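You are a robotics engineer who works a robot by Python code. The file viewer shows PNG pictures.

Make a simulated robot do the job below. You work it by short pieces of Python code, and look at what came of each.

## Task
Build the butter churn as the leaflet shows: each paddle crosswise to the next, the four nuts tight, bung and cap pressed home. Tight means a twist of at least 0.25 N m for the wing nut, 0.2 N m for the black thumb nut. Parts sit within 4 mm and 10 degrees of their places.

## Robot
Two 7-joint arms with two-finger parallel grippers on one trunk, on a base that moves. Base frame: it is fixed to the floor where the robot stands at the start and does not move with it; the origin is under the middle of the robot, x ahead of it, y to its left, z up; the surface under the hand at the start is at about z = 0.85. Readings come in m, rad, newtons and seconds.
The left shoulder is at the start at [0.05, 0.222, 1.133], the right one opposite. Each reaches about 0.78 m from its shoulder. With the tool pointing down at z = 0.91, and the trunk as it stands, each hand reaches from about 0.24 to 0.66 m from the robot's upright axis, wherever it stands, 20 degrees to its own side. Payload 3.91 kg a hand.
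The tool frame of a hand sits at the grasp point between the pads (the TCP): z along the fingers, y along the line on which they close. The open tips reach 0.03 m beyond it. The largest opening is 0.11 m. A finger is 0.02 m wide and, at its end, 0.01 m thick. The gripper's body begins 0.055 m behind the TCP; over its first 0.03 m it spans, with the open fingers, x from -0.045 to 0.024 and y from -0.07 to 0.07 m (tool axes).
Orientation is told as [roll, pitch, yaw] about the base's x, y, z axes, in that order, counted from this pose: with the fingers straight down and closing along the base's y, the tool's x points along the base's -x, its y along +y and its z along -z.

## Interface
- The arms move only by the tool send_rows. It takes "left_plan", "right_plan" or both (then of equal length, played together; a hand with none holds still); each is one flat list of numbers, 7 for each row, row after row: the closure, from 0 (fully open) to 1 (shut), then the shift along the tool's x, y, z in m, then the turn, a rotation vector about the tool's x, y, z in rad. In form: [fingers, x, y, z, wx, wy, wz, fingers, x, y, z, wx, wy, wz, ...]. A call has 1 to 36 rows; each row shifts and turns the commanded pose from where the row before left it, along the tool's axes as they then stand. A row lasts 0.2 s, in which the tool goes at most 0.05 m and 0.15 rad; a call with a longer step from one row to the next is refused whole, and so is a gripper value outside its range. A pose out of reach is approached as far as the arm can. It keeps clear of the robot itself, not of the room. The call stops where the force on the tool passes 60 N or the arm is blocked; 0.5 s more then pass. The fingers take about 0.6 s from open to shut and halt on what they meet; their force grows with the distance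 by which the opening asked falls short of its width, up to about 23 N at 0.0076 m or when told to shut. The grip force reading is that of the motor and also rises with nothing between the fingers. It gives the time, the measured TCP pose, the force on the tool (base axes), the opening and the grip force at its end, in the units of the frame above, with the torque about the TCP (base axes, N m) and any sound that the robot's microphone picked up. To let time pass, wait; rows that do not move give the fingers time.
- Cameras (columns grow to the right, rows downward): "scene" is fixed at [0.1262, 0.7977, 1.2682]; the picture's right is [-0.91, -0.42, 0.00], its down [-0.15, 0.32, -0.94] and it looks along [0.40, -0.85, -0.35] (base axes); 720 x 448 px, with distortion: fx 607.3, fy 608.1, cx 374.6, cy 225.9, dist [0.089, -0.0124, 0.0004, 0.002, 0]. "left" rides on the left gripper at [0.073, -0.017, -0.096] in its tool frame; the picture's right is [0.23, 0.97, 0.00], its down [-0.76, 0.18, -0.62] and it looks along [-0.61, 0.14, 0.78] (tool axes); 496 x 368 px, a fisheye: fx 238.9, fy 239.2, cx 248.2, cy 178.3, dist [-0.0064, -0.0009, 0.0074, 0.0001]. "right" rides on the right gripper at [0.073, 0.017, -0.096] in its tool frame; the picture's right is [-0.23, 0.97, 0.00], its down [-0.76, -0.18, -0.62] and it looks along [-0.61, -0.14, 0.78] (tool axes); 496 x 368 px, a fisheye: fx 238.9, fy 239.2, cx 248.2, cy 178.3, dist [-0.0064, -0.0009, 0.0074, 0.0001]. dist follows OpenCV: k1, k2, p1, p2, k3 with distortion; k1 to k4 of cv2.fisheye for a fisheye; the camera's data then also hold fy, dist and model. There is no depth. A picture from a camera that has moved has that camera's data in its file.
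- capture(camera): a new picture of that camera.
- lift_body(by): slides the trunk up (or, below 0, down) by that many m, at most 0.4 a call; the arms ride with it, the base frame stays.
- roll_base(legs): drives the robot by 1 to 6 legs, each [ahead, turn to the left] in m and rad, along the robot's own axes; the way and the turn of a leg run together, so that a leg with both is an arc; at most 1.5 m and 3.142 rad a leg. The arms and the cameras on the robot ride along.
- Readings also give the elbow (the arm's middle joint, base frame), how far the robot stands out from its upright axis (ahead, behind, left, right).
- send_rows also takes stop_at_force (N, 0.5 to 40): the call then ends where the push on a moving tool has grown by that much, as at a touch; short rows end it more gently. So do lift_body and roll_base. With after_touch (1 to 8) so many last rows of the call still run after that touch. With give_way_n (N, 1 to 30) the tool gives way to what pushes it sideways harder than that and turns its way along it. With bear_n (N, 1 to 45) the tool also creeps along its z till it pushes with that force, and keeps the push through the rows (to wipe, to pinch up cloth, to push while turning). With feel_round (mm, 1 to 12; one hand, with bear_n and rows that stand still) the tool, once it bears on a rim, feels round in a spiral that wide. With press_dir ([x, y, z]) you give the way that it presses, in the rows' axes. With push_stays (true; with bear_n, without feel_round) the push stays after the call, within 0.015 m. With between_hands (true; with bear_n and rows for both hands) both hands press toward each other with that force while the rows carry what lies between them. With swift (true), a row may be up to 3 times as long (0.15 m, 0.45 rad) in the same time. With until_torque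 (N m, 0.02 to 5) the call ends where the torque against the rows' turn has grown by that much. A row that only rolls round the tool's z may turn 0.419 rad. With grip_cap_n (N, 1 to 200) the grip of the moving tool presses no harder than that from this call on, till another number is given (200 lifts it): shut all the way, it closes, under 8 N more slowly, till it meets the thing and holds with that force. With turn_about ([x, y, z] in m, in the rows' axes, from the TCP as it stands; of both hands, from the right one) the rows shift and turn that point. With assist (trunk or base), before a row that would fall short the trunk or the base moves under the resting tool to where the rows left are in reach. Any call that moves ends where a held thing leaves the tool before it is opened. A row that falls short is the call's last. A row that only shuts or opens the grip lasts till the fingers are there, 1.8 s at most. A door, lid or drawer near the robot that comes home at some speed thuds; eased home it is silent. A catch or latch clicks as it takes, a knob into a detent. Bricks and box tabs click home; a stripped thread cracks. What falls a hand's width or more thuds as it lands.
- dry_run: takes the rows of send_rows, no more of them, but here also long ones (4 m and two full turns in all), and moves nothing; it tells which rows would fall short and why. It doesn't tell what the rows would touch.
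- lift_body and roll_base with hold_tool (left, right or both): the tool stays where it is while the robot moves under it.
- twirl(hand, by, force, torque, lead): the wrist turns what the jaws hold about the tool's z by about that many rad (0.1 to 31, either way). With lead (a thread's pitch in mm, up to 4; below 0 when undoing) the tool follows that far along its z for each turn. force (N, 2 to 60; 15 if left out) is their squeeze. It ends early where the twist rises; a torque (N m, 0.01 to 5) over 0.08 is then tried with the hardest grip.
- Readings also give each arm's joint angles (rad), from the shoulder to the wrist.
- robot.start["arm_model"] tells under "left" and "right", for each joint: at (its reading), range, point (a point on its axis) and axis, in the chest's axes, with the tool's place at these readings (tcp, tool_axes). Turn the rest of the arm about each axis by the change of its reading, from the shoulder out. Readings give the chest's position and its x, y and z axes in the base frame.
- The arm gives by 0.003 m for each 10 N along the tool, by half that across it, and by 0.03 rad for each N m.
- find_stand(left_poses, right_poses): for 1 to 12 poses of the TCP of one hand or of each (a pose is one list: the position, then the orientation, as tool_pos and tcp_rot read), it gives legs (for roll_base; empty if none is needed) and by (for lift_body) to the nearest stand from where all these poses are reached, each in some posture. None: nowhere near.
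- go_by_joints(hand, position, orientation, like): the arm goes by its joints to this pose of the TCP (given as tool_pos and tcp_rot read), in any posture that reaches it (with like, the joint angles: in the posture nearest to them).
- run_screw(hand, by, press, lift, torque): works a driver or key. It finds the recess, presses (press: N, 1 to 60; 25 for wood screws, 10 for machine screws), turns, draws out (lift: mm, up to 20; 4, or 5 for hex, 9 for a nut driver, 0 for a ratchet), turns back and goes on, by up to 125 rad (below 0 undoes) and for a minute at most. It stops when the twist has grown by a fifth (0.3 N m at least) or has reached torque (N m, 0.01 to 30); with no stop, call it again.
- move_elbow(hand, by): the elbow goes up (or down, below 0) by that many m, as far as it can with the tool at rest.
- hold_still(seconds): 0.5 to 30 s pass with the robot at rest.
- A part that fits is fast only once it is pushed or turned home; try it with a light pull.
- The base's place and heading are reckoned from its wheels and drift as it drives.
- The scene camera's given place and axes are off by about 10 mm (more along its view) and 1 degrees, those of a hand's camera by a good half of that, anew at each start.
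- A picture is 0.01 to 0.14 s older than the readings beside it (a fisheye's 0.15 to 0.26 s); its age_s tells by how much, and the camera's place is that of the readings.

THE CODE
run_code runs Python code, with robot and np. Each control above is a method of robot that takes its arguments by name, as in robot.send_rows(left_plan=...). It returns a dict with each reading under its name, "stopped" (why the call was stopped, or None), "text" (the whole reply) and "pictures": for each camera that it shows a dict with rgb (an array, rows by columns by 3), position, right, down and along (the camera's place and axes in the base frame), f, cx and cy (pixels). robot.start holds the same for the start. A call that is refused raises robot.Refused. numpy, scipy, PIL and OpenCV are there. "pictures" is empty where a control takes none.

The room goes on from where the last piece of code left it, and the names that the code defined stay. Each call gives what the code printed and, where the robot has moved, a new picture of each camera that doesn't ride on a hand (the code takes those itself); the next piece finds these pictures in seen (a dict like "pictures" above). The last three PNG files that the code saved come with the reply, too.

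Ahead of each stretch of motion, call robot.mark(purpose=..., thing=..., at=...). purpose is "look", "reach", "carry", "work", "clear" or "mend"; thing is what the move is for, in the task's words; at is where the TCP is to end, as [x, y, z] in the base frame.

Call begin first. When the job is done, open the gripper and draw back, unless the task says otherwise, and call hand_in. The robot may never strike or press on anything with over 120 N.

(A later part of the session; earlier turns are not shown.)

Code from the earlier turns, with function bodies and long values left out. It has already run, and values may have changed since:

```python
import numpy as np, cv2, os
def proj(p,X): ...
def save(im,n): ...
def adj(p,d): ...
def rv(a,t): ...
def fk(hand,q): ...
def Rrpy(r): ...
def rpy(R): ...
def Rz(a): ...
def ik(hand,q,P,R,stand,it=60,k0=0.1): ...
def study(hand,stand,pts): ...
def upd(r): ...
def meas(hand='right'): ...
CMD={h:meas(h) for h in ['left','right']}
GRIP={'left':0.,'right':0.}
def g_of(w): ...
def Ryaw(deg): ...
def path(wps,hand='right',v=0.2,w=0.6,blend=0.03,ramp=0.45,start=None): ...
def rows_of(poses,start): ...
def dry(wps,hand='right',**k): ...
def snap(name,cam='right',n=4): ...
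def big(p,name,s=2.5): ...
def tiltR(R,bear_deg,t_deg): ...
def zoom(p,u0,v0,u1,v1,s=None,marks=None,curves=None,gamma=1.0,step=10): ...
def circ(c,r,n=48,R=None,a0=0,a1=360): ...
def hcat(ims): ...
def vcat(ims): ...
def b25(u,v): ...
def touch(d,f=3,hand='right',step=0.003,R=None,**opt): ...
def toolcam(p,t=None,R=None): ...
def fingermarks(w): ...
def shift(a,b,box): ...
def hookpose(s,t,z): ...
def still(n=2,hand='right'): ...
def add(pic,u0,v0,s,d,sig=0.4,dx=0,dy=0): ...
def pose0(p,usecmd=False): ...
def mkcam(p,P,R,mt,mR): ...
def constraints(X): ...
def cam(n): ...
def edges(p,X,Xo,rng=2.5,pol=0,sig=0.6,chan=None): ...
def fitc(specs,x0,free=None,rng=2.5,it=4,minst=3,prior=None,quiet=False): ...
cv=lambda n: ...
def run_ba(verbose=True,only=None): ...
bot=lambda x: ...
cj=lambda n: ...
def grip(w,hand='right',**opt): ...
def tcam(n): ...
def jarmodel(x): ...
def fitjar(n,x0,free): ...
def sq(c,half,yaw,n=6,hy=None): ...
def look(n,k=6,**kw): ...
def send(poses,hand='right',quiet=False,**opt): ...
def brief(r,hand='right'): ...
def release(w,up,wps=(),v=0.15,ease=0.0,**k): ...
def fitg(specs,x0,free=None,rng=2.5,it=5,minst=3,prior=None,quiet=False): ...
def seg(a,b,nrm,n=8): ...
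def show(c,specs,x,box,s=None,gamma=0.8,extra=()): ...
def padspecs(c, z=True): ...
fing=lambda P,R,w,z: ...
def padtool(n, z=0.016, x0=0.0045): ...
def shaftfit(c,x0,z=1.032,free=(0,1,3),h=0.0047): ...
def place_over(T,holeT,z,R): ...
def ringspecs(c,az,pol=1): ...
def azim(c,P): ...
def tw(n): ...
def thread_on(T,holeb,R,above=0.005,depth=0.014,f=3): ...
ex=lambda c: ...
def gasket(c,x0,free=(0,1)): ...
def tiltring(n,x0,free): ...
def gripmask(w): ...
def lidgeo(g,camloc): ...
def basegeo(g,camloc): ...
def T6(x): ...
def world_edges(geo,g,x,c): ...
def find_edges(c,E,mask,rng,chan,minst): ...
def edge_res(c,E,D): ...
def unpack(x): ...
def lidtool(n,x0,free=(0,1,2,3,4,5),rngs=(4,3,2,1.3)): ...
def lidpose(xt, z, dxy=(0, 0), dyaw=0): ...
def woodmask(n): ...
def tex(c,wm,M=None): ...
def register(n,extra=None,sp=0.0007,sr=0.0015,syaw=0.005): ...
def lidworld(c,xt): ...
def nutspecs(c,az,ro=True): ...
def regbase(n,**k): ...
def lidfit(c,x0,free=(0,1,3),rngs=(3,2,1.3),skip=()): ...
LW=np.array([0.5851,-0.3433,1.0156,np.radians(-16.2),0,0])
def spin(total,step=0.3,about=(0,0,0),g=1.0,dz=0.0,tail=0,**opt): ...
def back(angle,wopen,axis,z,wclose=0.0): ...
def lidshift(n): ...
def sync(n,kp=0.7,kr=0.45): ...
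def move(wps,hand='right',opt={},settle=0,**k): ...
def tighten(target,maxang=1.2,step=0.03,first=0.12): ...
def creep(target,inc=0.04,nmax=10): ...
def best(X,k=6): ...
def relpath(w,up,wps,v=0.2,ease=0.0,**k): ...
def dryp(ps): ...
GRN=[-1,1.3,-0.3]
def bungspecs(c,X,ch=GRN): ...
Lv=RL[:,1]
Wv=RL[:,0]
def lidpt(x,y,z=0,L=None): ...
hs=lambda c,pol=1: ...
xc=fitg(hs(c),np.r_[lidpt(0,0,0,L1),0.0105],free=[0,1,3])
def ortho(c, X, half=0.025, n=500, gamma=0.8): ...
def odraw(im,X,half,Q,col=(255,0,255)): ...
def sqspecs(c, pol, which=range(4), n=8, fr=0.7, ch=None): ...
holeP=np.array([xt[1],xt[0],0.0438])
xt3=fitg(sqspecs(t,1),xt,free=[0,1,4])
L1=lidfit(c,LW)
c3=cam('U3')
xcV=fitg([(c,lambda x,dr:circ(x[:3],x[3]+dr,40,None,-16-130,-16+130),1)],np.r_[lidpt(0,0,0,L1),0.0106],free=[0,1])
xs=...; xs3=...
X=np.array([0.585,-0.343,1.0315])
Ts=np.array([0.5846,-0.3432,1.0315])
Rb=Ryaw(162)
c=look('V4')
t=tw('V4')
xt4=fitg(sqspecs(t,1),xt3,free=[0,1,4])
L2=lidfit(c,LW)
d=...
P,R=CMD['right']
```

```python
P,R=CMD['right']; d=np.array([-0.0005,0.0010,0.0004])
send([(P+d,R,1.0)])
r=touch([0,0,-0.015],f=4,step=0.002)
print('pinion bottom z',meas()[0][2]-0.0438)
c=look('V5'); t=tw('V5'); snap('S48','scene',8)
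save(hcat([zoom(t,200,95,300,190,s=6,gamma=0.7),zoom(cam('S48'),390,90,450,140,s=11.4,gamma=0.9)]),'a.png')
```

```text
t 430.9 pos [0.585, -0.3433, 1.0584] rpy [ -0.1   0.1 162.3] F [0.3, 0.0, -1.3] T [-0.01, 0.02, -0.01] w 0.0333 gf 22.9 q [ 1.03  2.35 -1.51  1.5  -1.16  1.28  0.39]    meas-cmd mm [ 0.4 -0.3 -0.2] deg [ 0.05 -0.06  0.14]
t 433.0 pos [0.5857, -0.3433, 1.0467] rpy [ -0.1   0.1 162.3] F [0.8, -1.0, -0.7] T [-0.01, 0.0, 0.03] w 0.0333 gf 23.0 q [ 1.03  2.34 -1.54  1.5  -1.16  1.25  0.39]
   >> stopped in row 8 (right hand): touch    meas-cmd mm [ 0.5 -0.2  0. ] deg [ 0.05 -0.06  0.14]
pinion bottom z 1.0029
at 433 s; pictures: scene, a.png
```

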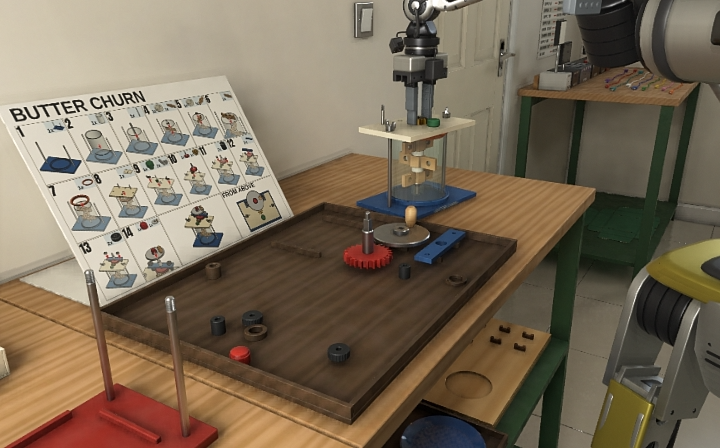

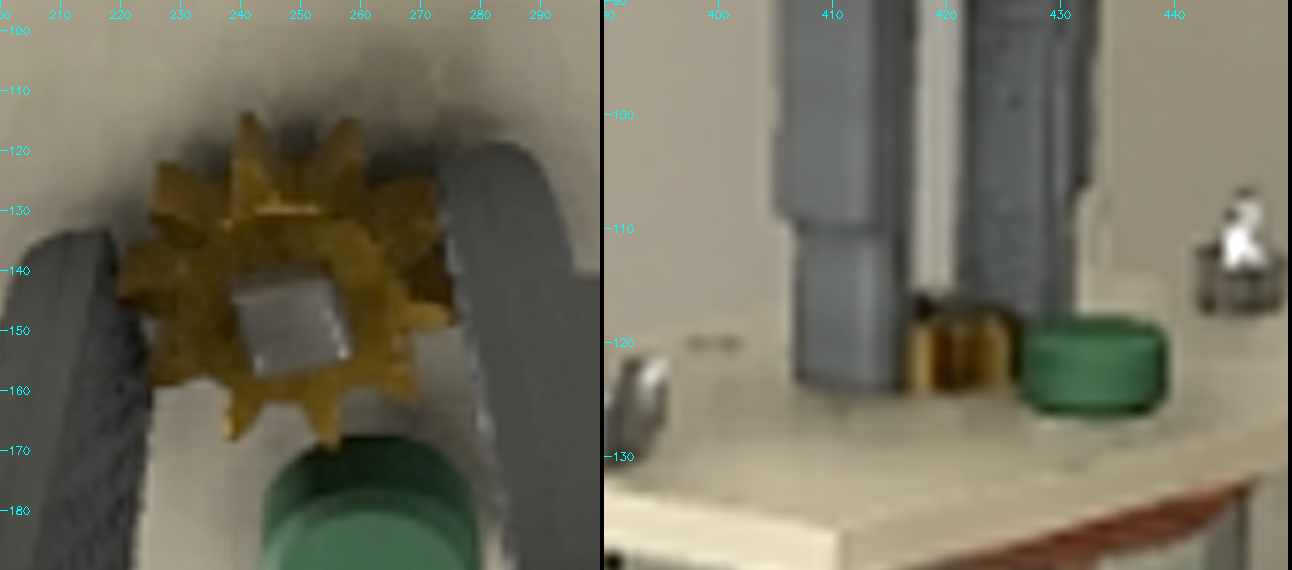

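```python
Gc=np.array([0.525,0.003,0.880])
cs=cam('S44')
# heights from the scene picture along the axle's axis
zs=np.arange(0.856,0.951,0.001); uv=proj(cs,np.c_[np.full(len(zs),Gc[0]),np.full(len(zs),Gc[1]),zs])
im=zoom(cs,335,203,400,278,s=12,gamma=0.7,step=5,curves=[uv[::5]])
for z,q in zip(zs[4::10],uv[4::10]): cv2.putText(im,'%.3f'%z,(int((q[0]-335)*12)+200,int((q[1]-203)*12)+4),0,0.5,(255,255,0),1); cv2.line(im,(int((q[0]-335)*12),int((q[1]-203)*12)),(int((q[0]-335)*12)+195,int((q[1]-203)*12)),(255,255,0),1)
save(im,'a.png')
print(best(Gc,14))
ims=[odraw(ortho(cam(n),Gc,half=0.05,n=360),Gc,0.05,circ(Gc,0.039)) for n in['W1','N1','L1','WL9','V3','S44']]
save(vcat([hcat(ims[:3]),hcat(ims[3:])]),'b.png')
```

```text
[(np.float64(0.2), 'L2', array([29., 13.])), (np.float64(0.205), 'L3', array([37., 12.])), (np.float64(0.212), 'W2', array([435., 185.])), (np.float64(0.234), 'W1', array([415., 162.])), (np.float64(0.242), 'L1', array([73., 14.])), (np.float64(0.267), 'N1', array([409., 205.])), (np.float64(0.365), 'C2', array([219., 143.])), (np.float64(0.409), 'WL10', array([ 83., 148.])), (np.float64(0.411), 'N6', array([407., 158.])), (np.float64(0.411), 'N9', array([407., 155.])), (np.float64(0.412), 'N8', array([407., 158.])), (np.float64(0.413), 'N5', array([407., 155.])), (np.float64(0.413), 'WL9', array([70., 67.])), (np.float64(0.414), 'N7', array([407., 156.]))]
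at 433 s; pictures: a.png, b.png
```

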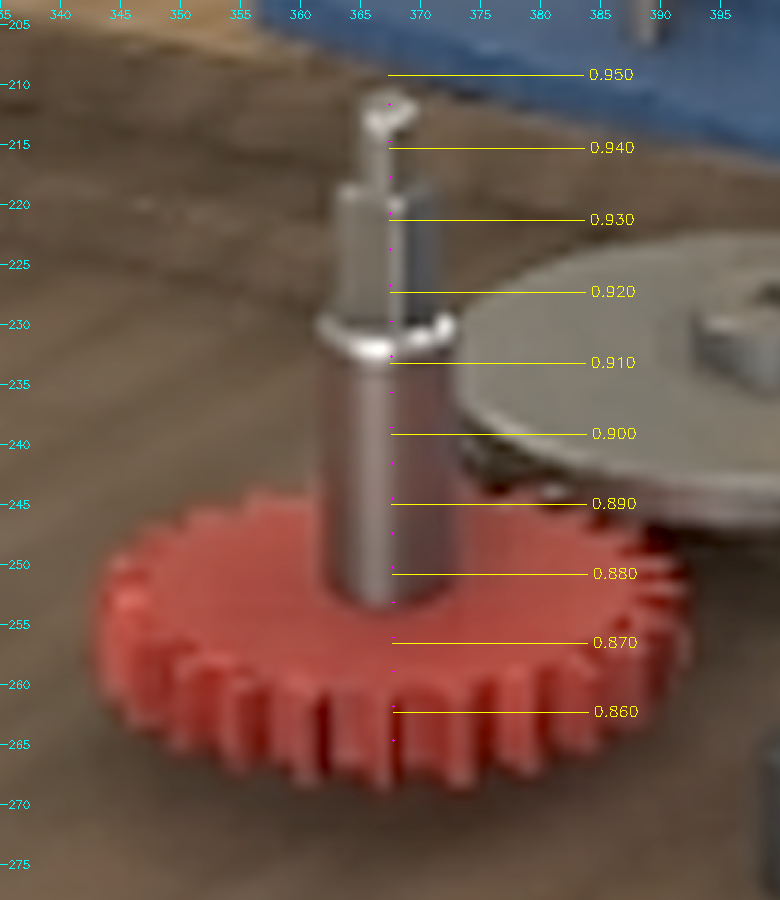

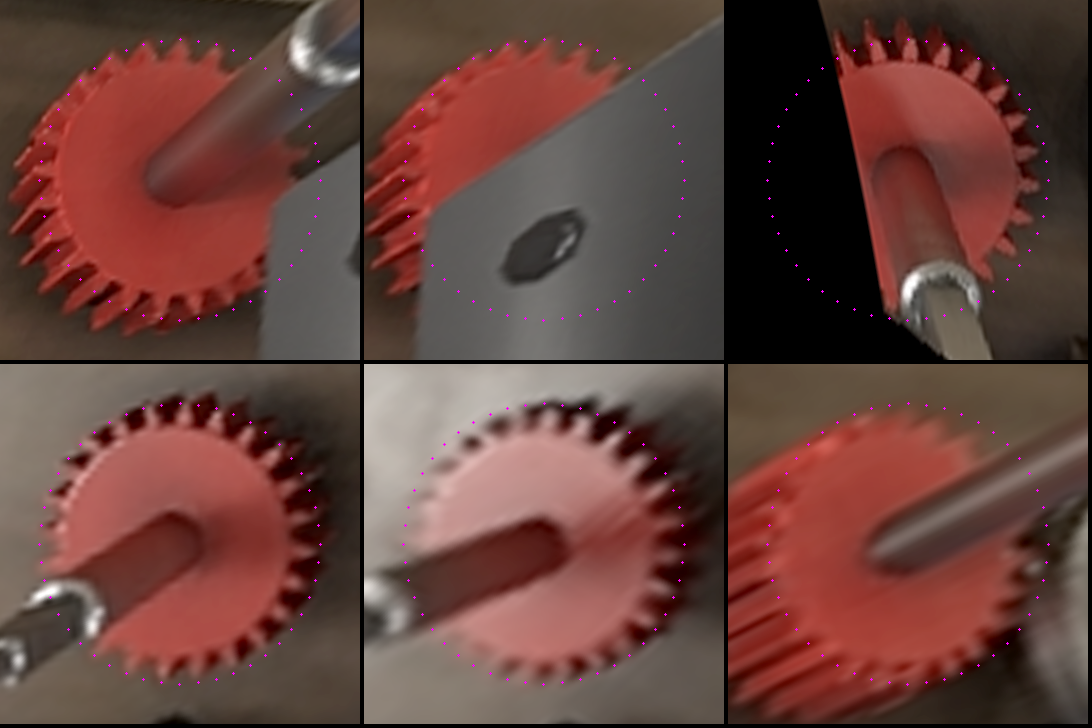

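```python
Gc=np.array([0.526,0.0045,0.878])
robot.mark(purpose='reach',thing='red gear',at=[0.526,0.0045,0.92])
ps=relpath(0.046,0.038,[(np.array([0.565,-0.23,1.10]),Ryaw(225)),(np.array([0.535,-0.07,1.06]),Ryaw(300)),(np.r_[Gc[:2],1.005],Ryaw(345)),(np.r_[Gc[:2],0.965],Ryaw(351),0.046,0.1)],v=0.22,w=0.7)
dryp(ps)
r=send(ps+[ps[-1]]*2)
c=look('Y1')
save(odraw(ortho(c,Gc,half=0.05,n=800),Gc,0.05,circ(Gc,0.039)),'a.png')
save(zoom(c,0,0,496,368,s=2,gamma=0.8,step=40),'b.png')
```

```text
Traceback (most recent call last):
  File "code129", line 4, in <module>
    ps=relpath(0.046,0.038,[(np.array([0.565,-0.23,1.10]),Ryaw(225)),(np.array([0.535,-0.07,1.06]),Ryaw(300)),(np.r_[Gc[:2],1.005],Ryaw(345)),(np.r_[Gc[:2],0.965],Ryaw(351),0.046,0.1)],v=0.22,w=0.7)
TypeError: relpath() got multiple values for argument 'w'
at 433 s; pictures: none, as the robot has not moved
```

```python
def relpath(wo,up,wps,v=0.2,ease=0.0,**k):
    P,R=CMD['right']; P=P+[0,0,ease]; g0=GRIP['right']; GRIP['right']=g_of(wo)
    ps=[(P,R,g_of(wo)),(P,R,g_of(wo))]+path([(P+[0,0,up],R,None,0.13)]+list(wps),start=(P,R),v=v,**k); GRIP['right']=g0
    return ps
ps=relpath(0.046,0.038,[(np.array([0.565,-0.23,1.10]),Ryaw(225)),(np.array([0.535,-0.07,1.06]),Ryaw(300)),(np.r_[Gc[:2],1.005],Ryaw(345)),(np.r_[Gc[:2],0.965],Ryaw(351),0.046,0.1)],v=0.22,w=0.7)
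rr=robot.dry_run(right_plan=rows_of(ps[:36],CMD['right'])); print(len(ps),rr['text'][:500])
if 'every row is in reach' in rr['text']:
    r=send(ps+[ps[-1]]*2)
    c=look('Y1')
    save(odraw(ortho(c,Gc,half=0.05,n=800),Gc,0.05,circ(Gc,0.039)),'a.png')
    save(zoom(c,0,0,496,368,s=2,gamma=0.8,step=40),'b.png')
```

```text
32 every row is in reach
t 440.1 pos [0.5262, 0.0051, 0.9656] rpy [-0.1  0.1 -9.2] F [0.6, -0.1, -0.1] T [0.0, 0.0, 0.01] w 0.0462 gf 0.1 q [ 0.89  1.71 -1.19  2.07 -1.64  1.27 -1.61]    meas-cmd mm [0.2 0.6 0.6] deg [-0.05  0.07 -0.17]
at 440 s; pictures: scene, a.png, b.png
```

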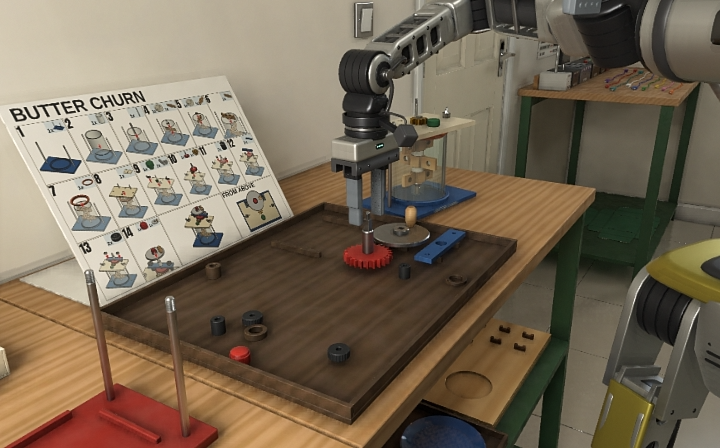

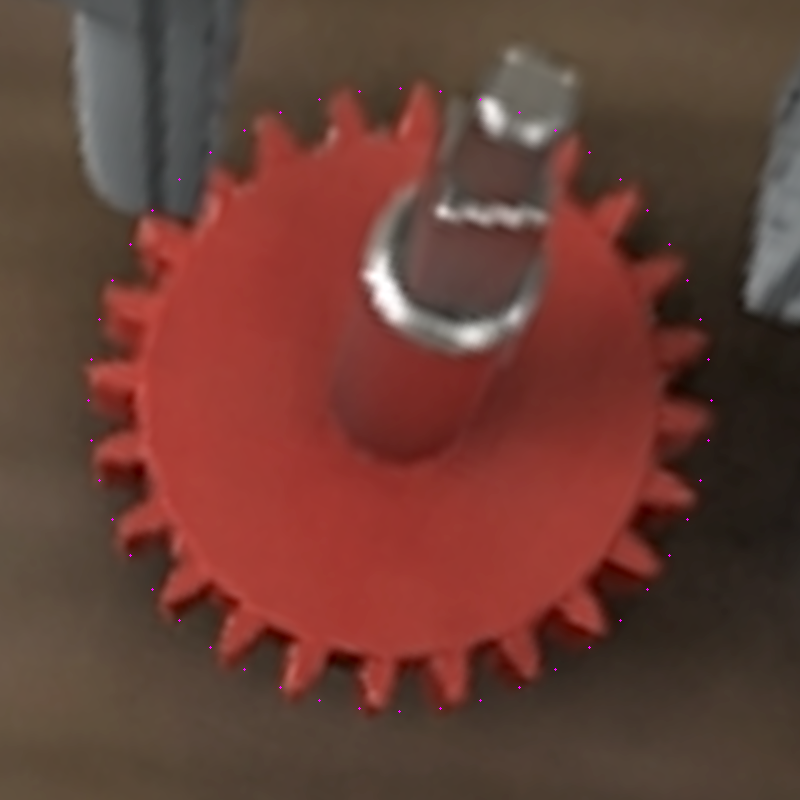

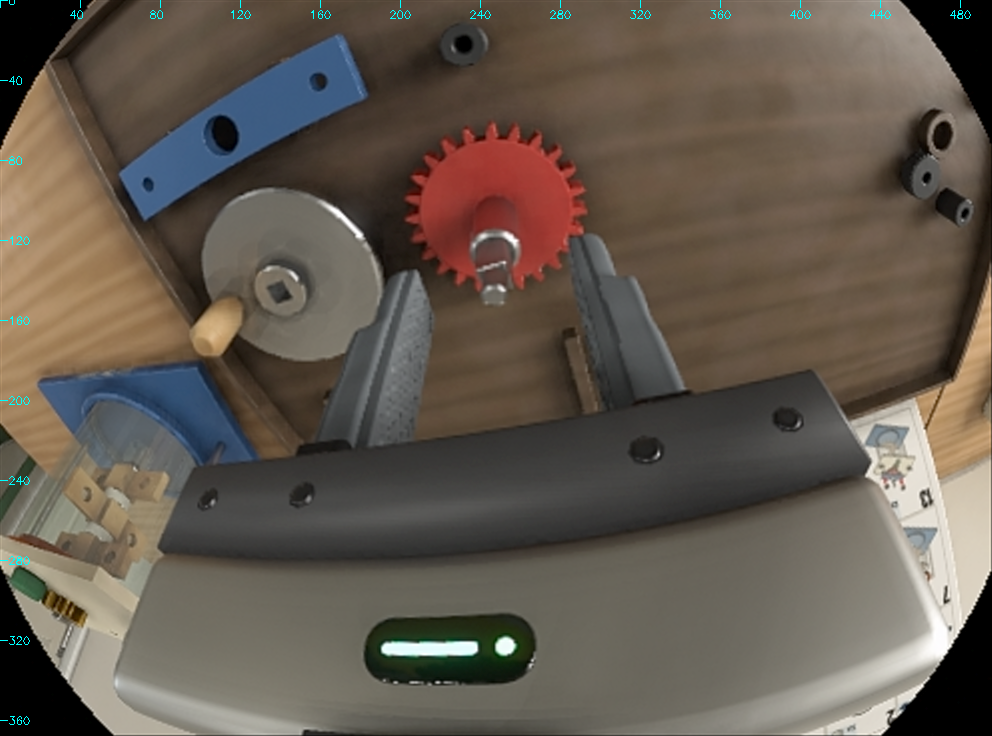

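```python
RED=[1,-0.7,-0.3]
def teethspecs(c,N,ks,r0,r1,w0,w1,ch=RED,pol=-1,sides=(1,-1),n=5):
    # flanks of the top face; x: cx,cy,z,dw,phase(rad/100)
    def mk(k,s):
        def f(x,dr):
            a=x[4]*100+k*2*np.pi/N; e=np.array([np.cos(a),np.sin(a),0]); g=np.array([-e[1],e[0],0]); u=np.linspace(0,1,n)[:,None]
            return np.array(x[:3])+e*(r0+(r1-r0)*u)+g*s*(w0+(w1-w0)*u+x[3]+dr)
        return f
    return [(c,mk(k,s),pol,ch) for k in ks for s in sides]
def visible_flanks(c,X,N,ph,ks,r0,r1,w0,w1,**k):
    # keep only flanks facing away from the camera, whose top edge is the outline
    o=[]
    for kk in ks:
        a=ph+kk*2*np.pi/N; e=np.array([np.cos(a),np.sin(a),0]); g=np.array([-e[1],e[0],0])
        for s in(1,-1):
            nr=g*s+e*(w0-w1)/(r1-r0); v=c['position']-(np.array(X)+e*r1)
            if nr@v<0.006: o+=teethspecs(c,N,[kk],r0,r1,w0,w1,sides=(s,),**k)
    return o
ph=np.radians(-4.3); ks=[k for k in range(24) if k not in(0,3,4,23,22)]
sp=visible_flanks(c,Gc,24,ph,ks,0.0345,0.0378,0.0024,0.0013)
xg=fitg(sp,[0.5263,0.0047,0.878,0,ph/100],free=[0,1,3,4],rng=1.5); print(np.degrees(xg[4]*100),len(sp))
cw=cam('W1'); sp2=visible_flanks(cw,Gc,24,ph,[0,1,2,3,23,13,14,15],0.0345,0.0378,0.0024,0.0013)
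cl=cam('L1'); sp3=visible_flanks(cl,Gc,24,ph,[15,16,17,18,19],0.0345,0.0378,0.0024,0.0013)
xg2=fitg(sp+sp2+sp3,xg,rng=1.5); print(np.degrees(xg2[4]*100))
a=odraw(ortho(c,Gc,half=0.045,n=600),Gc,0.045,np.vstack([s[1](xg,0) for s in sp]))
X=np.array([xg[0],xg[1],0.934]); b=odraw(ortho(c,X,half=0.015,n=600),X,0.015,sq(X,0.005,np.degrees(xg[4]*100)))
save(hcat([a,b]),'a.png')
```

```text
fit [ 0.5263  0.0046  0.878  -0.0001 -0.0007] n 95 med px 0.1
-4.271821522718343 19
fit [ 0.5258  0.0048  0.8795 -0.0002 -0.0007] n 162 med px 0.1
-4.230818112566828
at 440 s; pictures: a.png
```

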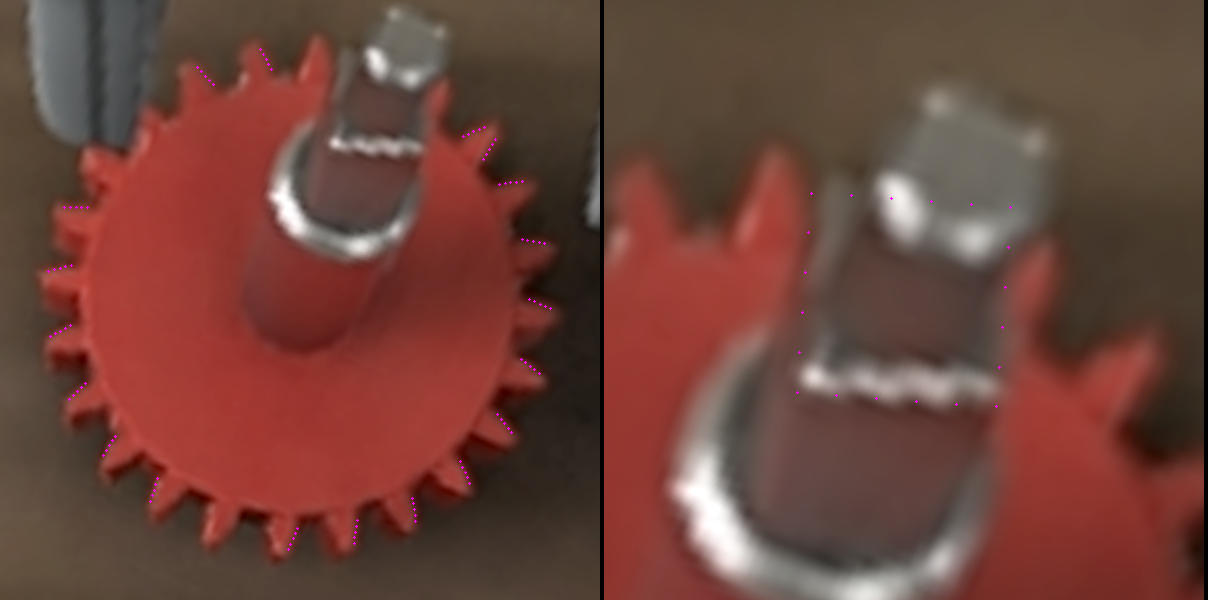

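```python
Gc=np.array([0.5261,0.0047,0.8788]); Rg=Ryaw(-9)
move([(np.r_[Gc[:2],0.935],Rg,0.038),(np.r_[Gc[:2],0.920],Rg,0.032)],v=0.1,ramp=0.3)
grip(0.0); P,R=CMD['right']; send([(P,R,1.0)])
c=look('Y2'); t=tw('Y2'); zt=Gc[2]-CMD['right'][0][2]; print(zt)
X=np.array([0,0,zt]); pht=np.radians(4.7)
ks=[k for k in range(24) if k not in(0,1,23,12,11,13,14,15,16,17,18,19,20,21,22)]
save(odraw(ortho(t,X,half=0.045,n=800,gamma=0.7),X,0.045,circ(X,0.039)),'a.png')
```

```text
t 441.5 pos [0.5259, 0.0045, 0.9195] rpy [-0.2  0.1 -8.8] F [0.1, 0.1, -0.5] T [-0.01, -0.01, 0.02] w 0.0318 gf 0.0 q [ 0.82  1.65 -1.26  2.02 -1.72  1.15 -1.6 ]    meas-cmd mm [-0.2 -0.2 -0.5] deg [-0.21  0.15  0.23]
t 442.1 pos [0.526, 0.0043, 0.9194] rpy [-0.2  0.1 -8.8] F [0.0, -1.0, 0.2] T [-0.04, 0.02, -0.01] w 0.0178 gf 23.1 q [ 0.82  1.65 -1.26  2.02 -1.72  1.15 -1.6 ]    meas-cmd mm [-0.1 -0.4 -0.6] deg [-0.21  0.15  0.23]
t 442.4 pos [0.526, 0.0043, 0.9194] rpy [-0.2  0.1 -8.8] F [-0.1, 0.0, -0.8] T [-0.05, 0.03, -0.02] w 0.0178 gf 23.4 q [ 0.82  1.65 -1.26  2.02 -1.72  1.15 -1.6 ]    meas-cmd mm [-0.1 -0.4 -0.6] deg [-0.21  0.15  0.23]
-0.04133153860173888
at 442 s; pictures: scene, a.png
```

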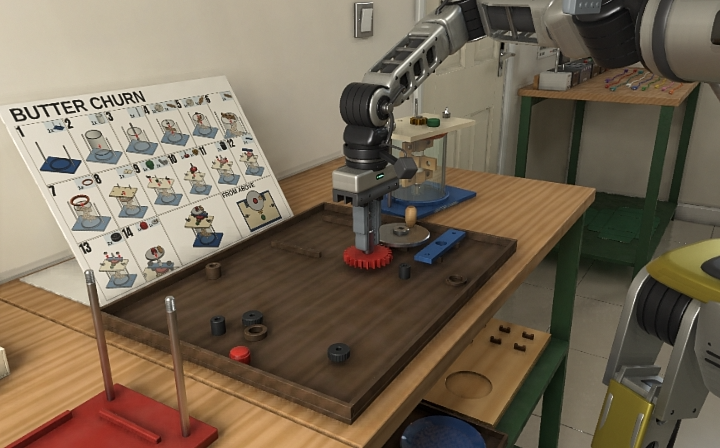

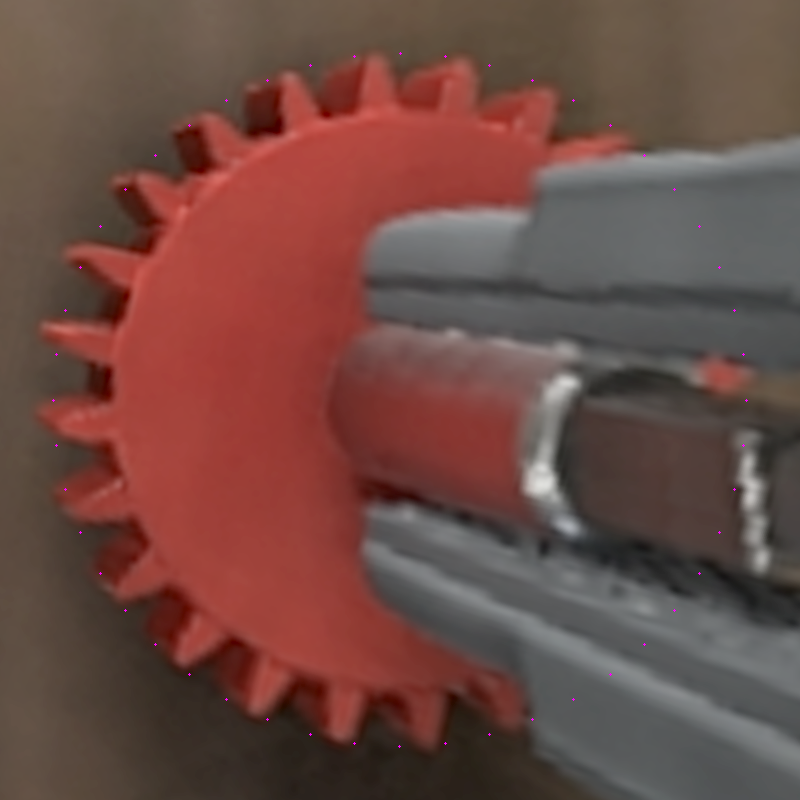

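```python
kk=list(range(0,13))+[23]
spt=visible_flanks(t,X,24,pht,kk,0.0345,0.0378,0.0023,0.0012)+[(t,lambda x,dr:circ(x[:3],0.0323+dr,40,None,20,160),0,None)][:0]
xgt=fitg(spt,[0,0.0005,zt,0,pht/100],free=[0,1,3,4],rng=1.5); print('phase',np.degrees(xgt[4]*100),len(spt))
save(odraw(ortho(t,X,half=0.045,n=800,gamma=0.7),X,0.045,np.vstack([s[1](xgt,0) for s in spt])),'a.png')
Hg=np.array([0.6338,-0.3574,1.0156])
yawG=-23.7-np.degrees(xgt[4]*100); Rgp=Ryaw(yawG); print(yawG)
holeG=np.array([xgt[1],xgt[0],0.064])
robot.mark(purpose='carry',thing='red gear',at=[float(Hg[0]),float(Hg[1]),1.068])
P,R=CMD['right']
hov=place_over(Hg,holeG,1.0156+0.064+0.008,Rgp)
wps=[(P+[0,0,0.035],R,None,0.1),(np.array([0.54,-0.05,1.06]),Ryaw(-12)),(np.array([0.59,-0.20,1.14]),Ryaw(-21)),(hov+[0,0,0.052],Rgp),(hov+[0,0,0.035],Rgp,None,0.08),(hov,Rgp,None,0.08)]
ps=path(wps,v=0.2); dryp(ps)
for p,_,_ in ps[8:]: print(np.round(Rz(LW[3]).T@(p-LW[:3]),3))
```

```text
fit [ 0.0001 -0.0002 -0.0413 -0.0002  0.0008] n 65 med px 0.11
phase 4.608186414111637 13
-28.30818641411164
20 rows; every row is in reach
[-0.074  0.194  0.09 ]
[-0.053  0.165  0.108]
[-0.033  0.134  0.121]
[-0.012  0.101  0.124]
[0.009 0.067 0.124]
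[0.03  0.033 0.124]
[0.045 0.009 0.12 ]
[0.05  0.    0.108]
[0.051 0.    0.092]
[0.051 0.    0.078]
[0.051 0.    0.072]
[0.051 0.    0.072]
at 442 s; pictures: scene, a.png
```

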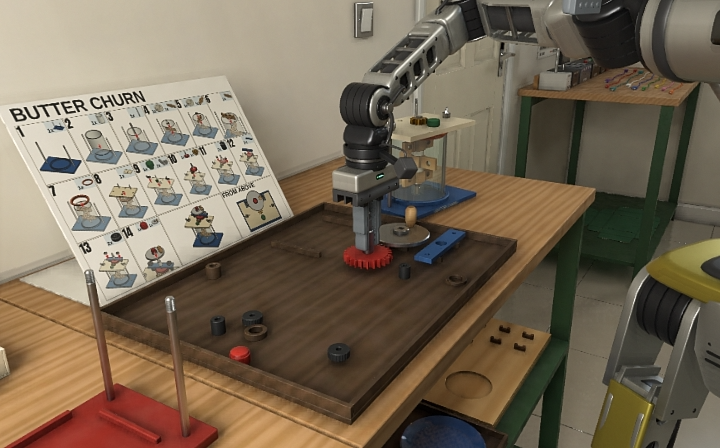

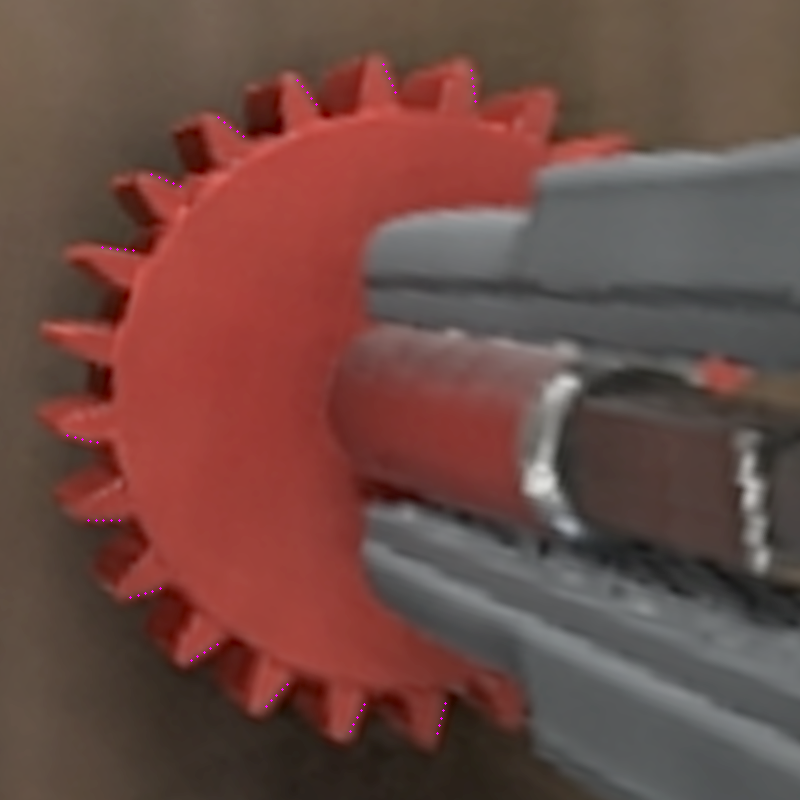

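```python
r=send(ps+[ps[-1]]*2)
c=look('Y3'); t=tw('Y3'); snap('S49','scene',8)
xgt3=fitg(visible_flanks(t,X,24,pht,[1,2,3,9,10,11,12,23,0],0.0345,0.0378,0.0023,0.0012),xgt,free=[0,1,4],rng=1.5); print('phase',np.degrees(xgt3[4]*100))
L3=lidfit(c,LW)
Xp=np.array([0.60,-0.348,1.026])
save(hcat([odraw(ortho(c,Xp,half=0.04,n=600,gamma=0.8),Xp,0.04,circ([L3[0],L3[1],1.026],0.0178)),zoom(cam('S49'),360,85,450,140,s=7,gamma=0.9)]),'a.png')
save(zoom(c,0,0,496,368,s=2,gamma=0.8,step=40),'b.png')
```

```text
t 446.9 pos [0.6317, -0.3585, 1.0865] rpy [  0.2   0.  -28.4] F [-0.3, 0.2, -4.8] T [-0.02, 0.04, 0.0] w 0.0179 gf 23.2 q [ 1.2   2.18 -1.38  1.21 -1.33  1.54 -2.63]    meas-cmd mm [-1.9 -1.1 -1.1] deg [ 0.2  -0.11 -0.11]
fit [ 0.0002 -0.     -0.0413 -0.0002  0.0009] n 45 med px 0.14
phase 4.872934261178426
lid [ 0.5854 -0.3433  1.0156] [-16.11   0.     0.  ] n 74 med 0.42
at 447 s; pictures: scene, a.png, b.png
```

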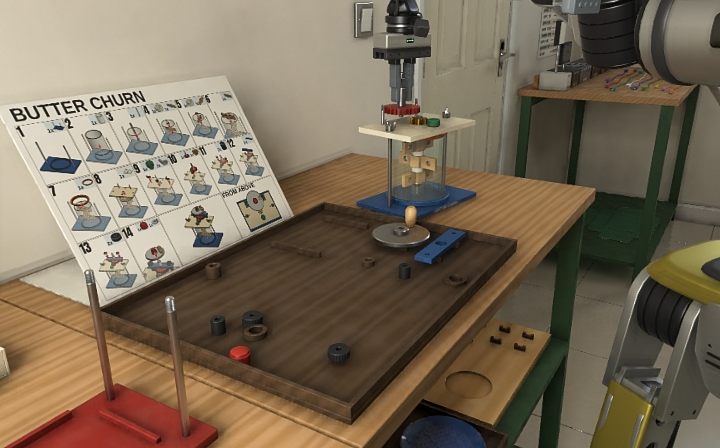

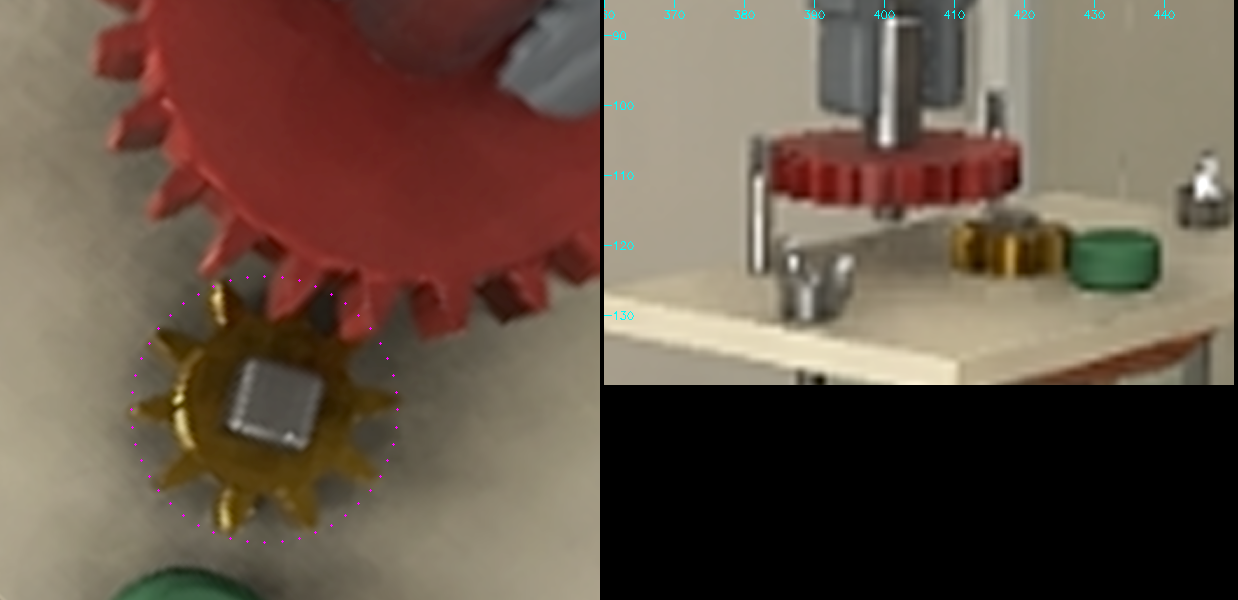

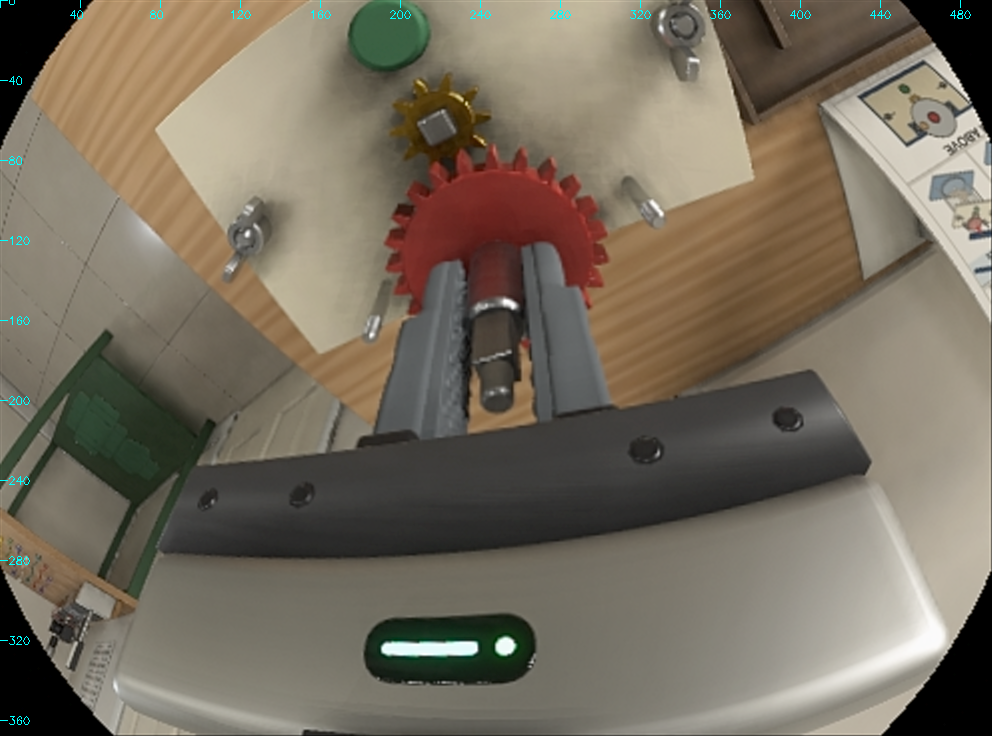

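```python
BR=[0.3,0.2,-1.0]
Xp=np.array([L3[0],L3[1],1.0262]); php=np.radians(-16.5)
spp=teethspecs(c,10,range(2,10),0.0128,0.0165,0.0021,0.0010,ch=[0,0,-1],pol=-1)
xpn=fitg(spp,[Xp[0],Xp[1],Xp[2],0,php/100],free=[0,1,3,4],rng=1.5); print('pinion phase',np.degrees(xpn[4]*100))
Xb=lidpt(-0.0358,0.0004,0.0115,L3)
xb=fitg([(c,lambda x,dr:circ(x[:3],x[3]+dr,40,None,-16-150,-16+150),-1,GRN)],np.r_[Xb,0.013],free=[0,1,3],minst=1.5)
print('bung pred',Xb)
pts=[]
for s in(1,-1):
    pts+=list(circ(lidpt(0.0514,0.053*s,0.0385,L3),0.003,16))+list(circ(lidpt(0.0514,0.053*s,0,L3),0.003,16))
a=odraw(ortho(c,Xp,half=0.025,n=500),Xp,0.025,np.vstack([s[1](xpn,0) for s in spp]))
b=zoom(c,300,75,345,125,s=10,curves=[proj(c,pts)]); d=zoom(c,165,130,210,180,s=10,curves=[proj(c,pts)])
save(hcat([a,d,b]),'a.png')
P,R=CMD['right']; print('gear axis',(P+R@np.array([xgt3[1],xgt3[0],0.064])),'hole by lid',lidpt(0.051,0,0,L3),'by pinion',xpn[:2]+0.051*Wv[:2],'by bung',xb[:2]+0.0868*Wv[:2]-0.0004*Lv[:2])
```

```text
fit [ 0.586  -0.3437  1.0262 -0.0001 -0.0028] n 70 med px 0.2
pinion phase -16.012217935968184
fit [ 0.5509 -0.3332  1.0271  0.0132] n 33 med px 0.31
bung pred [ 0.5511 -0.333   1.0271]
gear axis [ 0.632  -0.3578  1.0224] hole by lid [ 0.6343 -0.3574  1.0156] by pinion [ 0.635  -0.3579] by bung [ 0.6341 -0.3578]
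at 447 s; pictures: a.png
```

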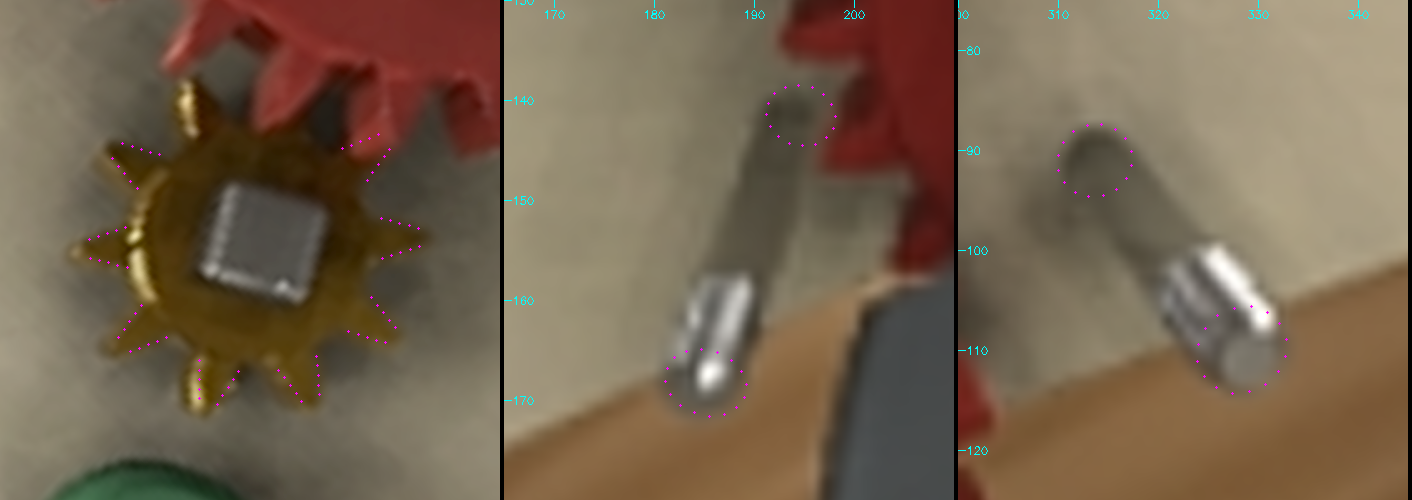

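```python
P,R=CMD['right']; d=np.array([0.0026,0.0002,0])
send([(P+d*0.6+[0,0,-0.001],R,1.0),(P+d+[0,0,-0.003],R,1.0)])
r=touch([0,0,-0.021],f=3.5,step=0.003)
print('disc top z',meas()[0][2]-0.0413)
c=look('Y4'); snap('S50','scene',8)
Xp=np.array([0.60,-0.348,1.026])
save(hcat([ortho(c,Xp,half=0.04,n=600,gamma=0.8),zoom(cam('S50'),360,85,450,140,s=7,gamma=0.9)]),'a.png')
```

```text
t 447.7 pos [0.6352, -0.3579, 1.0836] rpy [  0.2   0.  -28.4] F [-0.2, -0.2, -4.5] T [-0.02, 0.0, 0.02] w 0.0179 gf 23.4 q [ 1.2   2.18 -1.38  1.2  -1.33  1.53 -2.63]    meas-cmd mm [0.8 0.  0.2] deg [ 0.1  -0.08 -0.05]
t 449.6 pos [0.6348, -0.3558, 1.0675] rpy [  0.2   0.1 -28.4] F [-0.4, -0.1, -1.0] T [0.0, 0.06, 0.02] w 0.0179 gf 23.3 q [ 1.22  2.17 -1.43  1.2  -1.33  1.5  -2.63]
   >> stopped in row 7 (right hand): touch    meas-cmd mm [0.2 1.1 0. ] deg [ 0.16  0.02 -0.05]
disc top z 1.0261999999999998
at 450 s; pictures: scene, a.png
```

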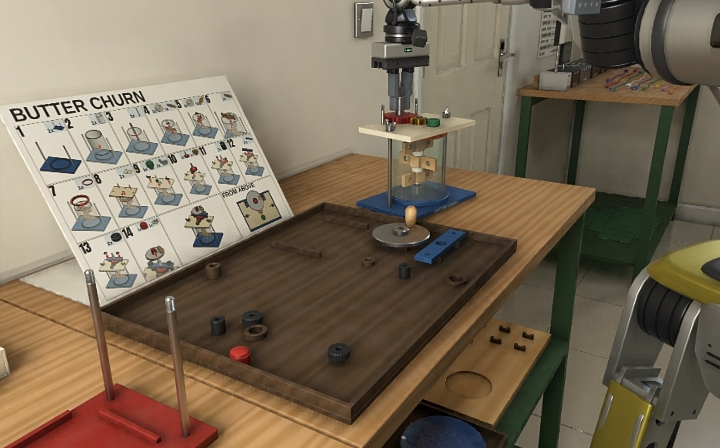

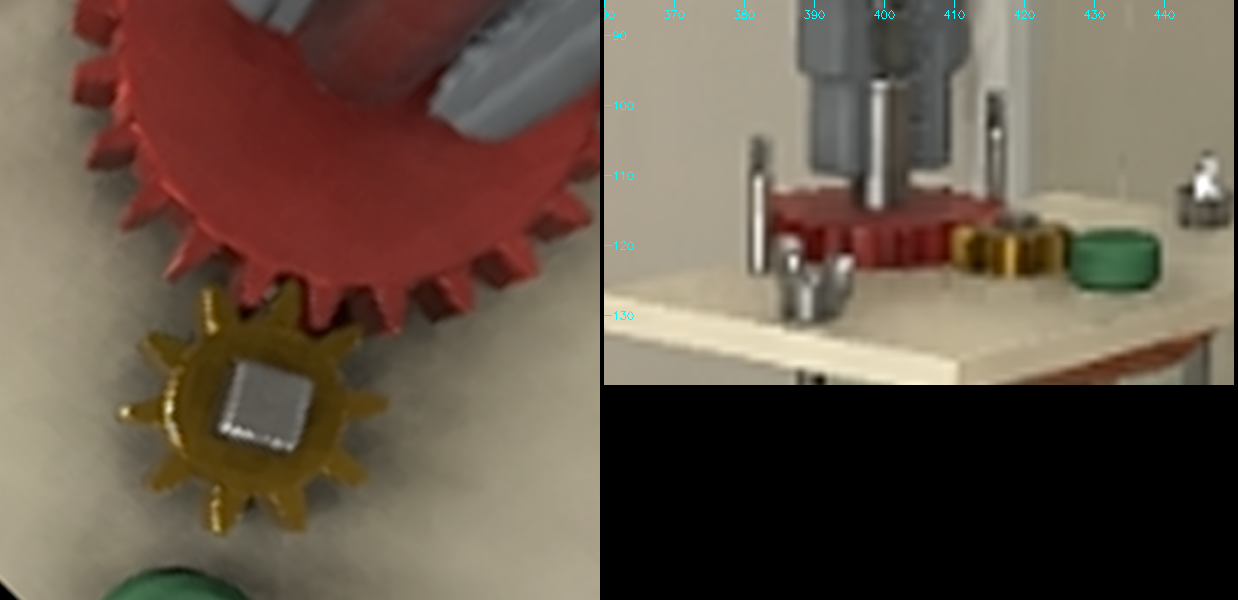

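```python
B1=np.array([0.4539,0.0202,0.876])
robot.mark(purpose='reach',thing='black spacer',at=[0.4539,0.0202,0.897])
ps=relpath(0.04,0.07,[(np.array([0.57,-0.24,1.13]),Ryaw(-50)),(np.array([0.475,-0.04,1.0]),Ryaw(-85)),(B1+[0,0,0.075],Ryaw(-94)),(B1+[0,0,0.053],Ryaw(-94),0.04,0.1)],v=0.22)
rr=robot.dry_run(right_plan=rows_of(ps[:36],CMD['right'])); print(len(ps),rr['text'][:500])
if 'every row is in reach' in rr['text']:
    r=send(ps+[ps[-1]]*2)
    c=look('Z1'); az=azim(c,B1); sp=ringspecs(c,az,pol=1)
    xb1=fitg(sp,[*B1,0.009,0.0035],free=[0,1,3,4],minst=1.5)
    save(hcat([odraw(ortho(c,B1,half=0.02,n=600,gamma=0.6),B1,0.02,np.vstack([s[1](xb1,0) for s in sp])),zoom(cam('S50'),392,255,420,285,s=20,gamma=0.6,curves=[proj(cam('S50'),circ(xb1[:3],xb1[3])),proj(cam('S50'),circ(xb1[:3]-[0,0,0.02],xb1[3]))])]),'a.png')
```

```text
20 every row is in reach
t 454.4 pos [0.4535, 0.0198, 0.9304] rpy [ -0.3   0.1 -94.1] F [0.4, 0.5, -0.6] T [0.01, -0.01, 0.0] w 0.0397 gf 0.2 q [ 0.78  1.66 -1.21  2.28 -1.81  1.2   0.16]    meas-cmd mm [-0.4 -0.4  1.4] deg [ 0.08  0.34 -0.14]
fit [0.4551 0.0191 0.876  0.008  0.0042] n 51 med px 0.17
at 454 s; pictures: scene, a.png
```

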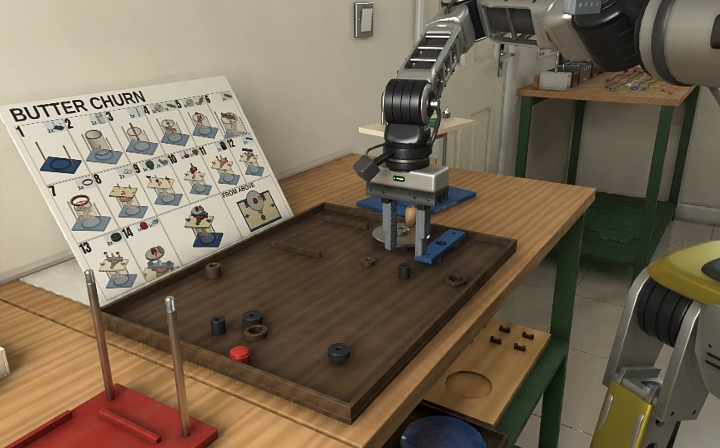

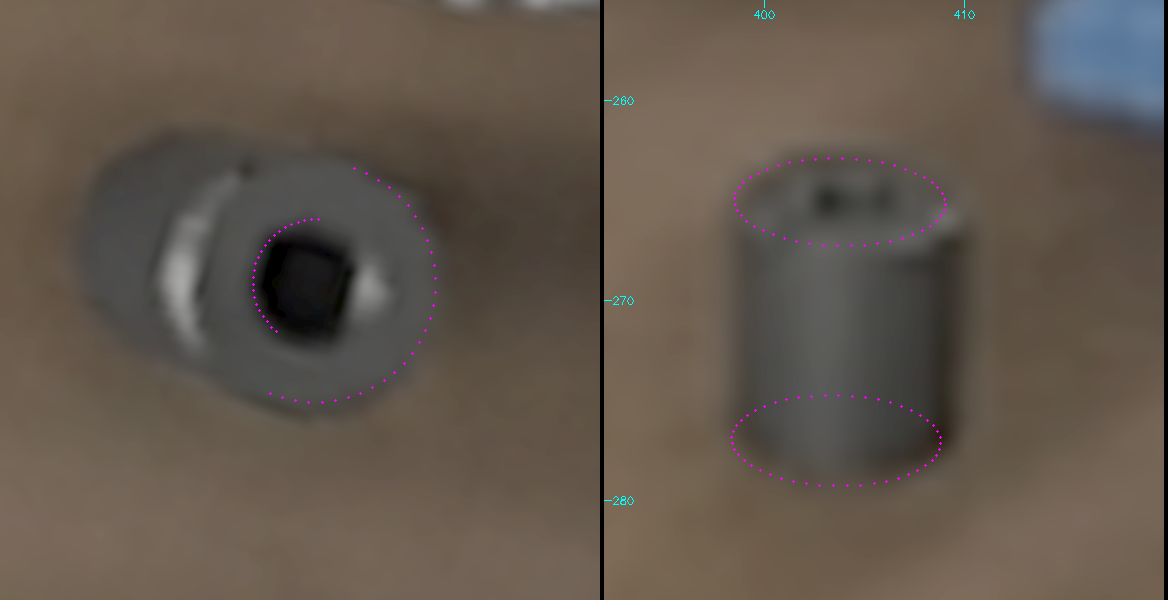

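```python
WARM=[1,0,-1]
def cylspecs(c,X,ch=WARM,pol=1,a1=85,a2=85):
    az=azim(c,X)
    return [(c,lambda x,dr:circ([x[0],x[1],x[2]],x[3]+dr,26,None,az+180-a1,az+180+a1),pol,ch),(c,lambda x,dr:circ([x[0],x[1],x[4]],x[3]+dr,26,None,az-a2,az+a2),pol,ch)]
sp=cylspecs(c,B1); x0=[0.4548,0.0194,0.875,0.009,0.857]
xb1=fitg(sp,x0,free=[0,1,3],minst=1)
xb1b=fitg(sp+cylspecs(cam('U1'),B1)+cylspecs(cam('Y1'),B1),xb1,minst=1)
save(hcat([odraw(ortho(c,B1,half=0.02,n=600,gamma=0.6),B1,0.02,np.vstack([circ(xb1[:3],xb1[3]),circ(xb1[:3],0.0036)])),show(c,sp,xb1,(220,90,280,150),s=10,gamma=0.6)]),'a.png')
```

```text
fit [0.455  0.0194 0.875  0.0091 0.857 ] n 52 med px 0.11
fit [0.4554 0.0201 0.8767 0.0091 0.8592] n 122 med px 0.2
at 454 s; pictures: a.png
```

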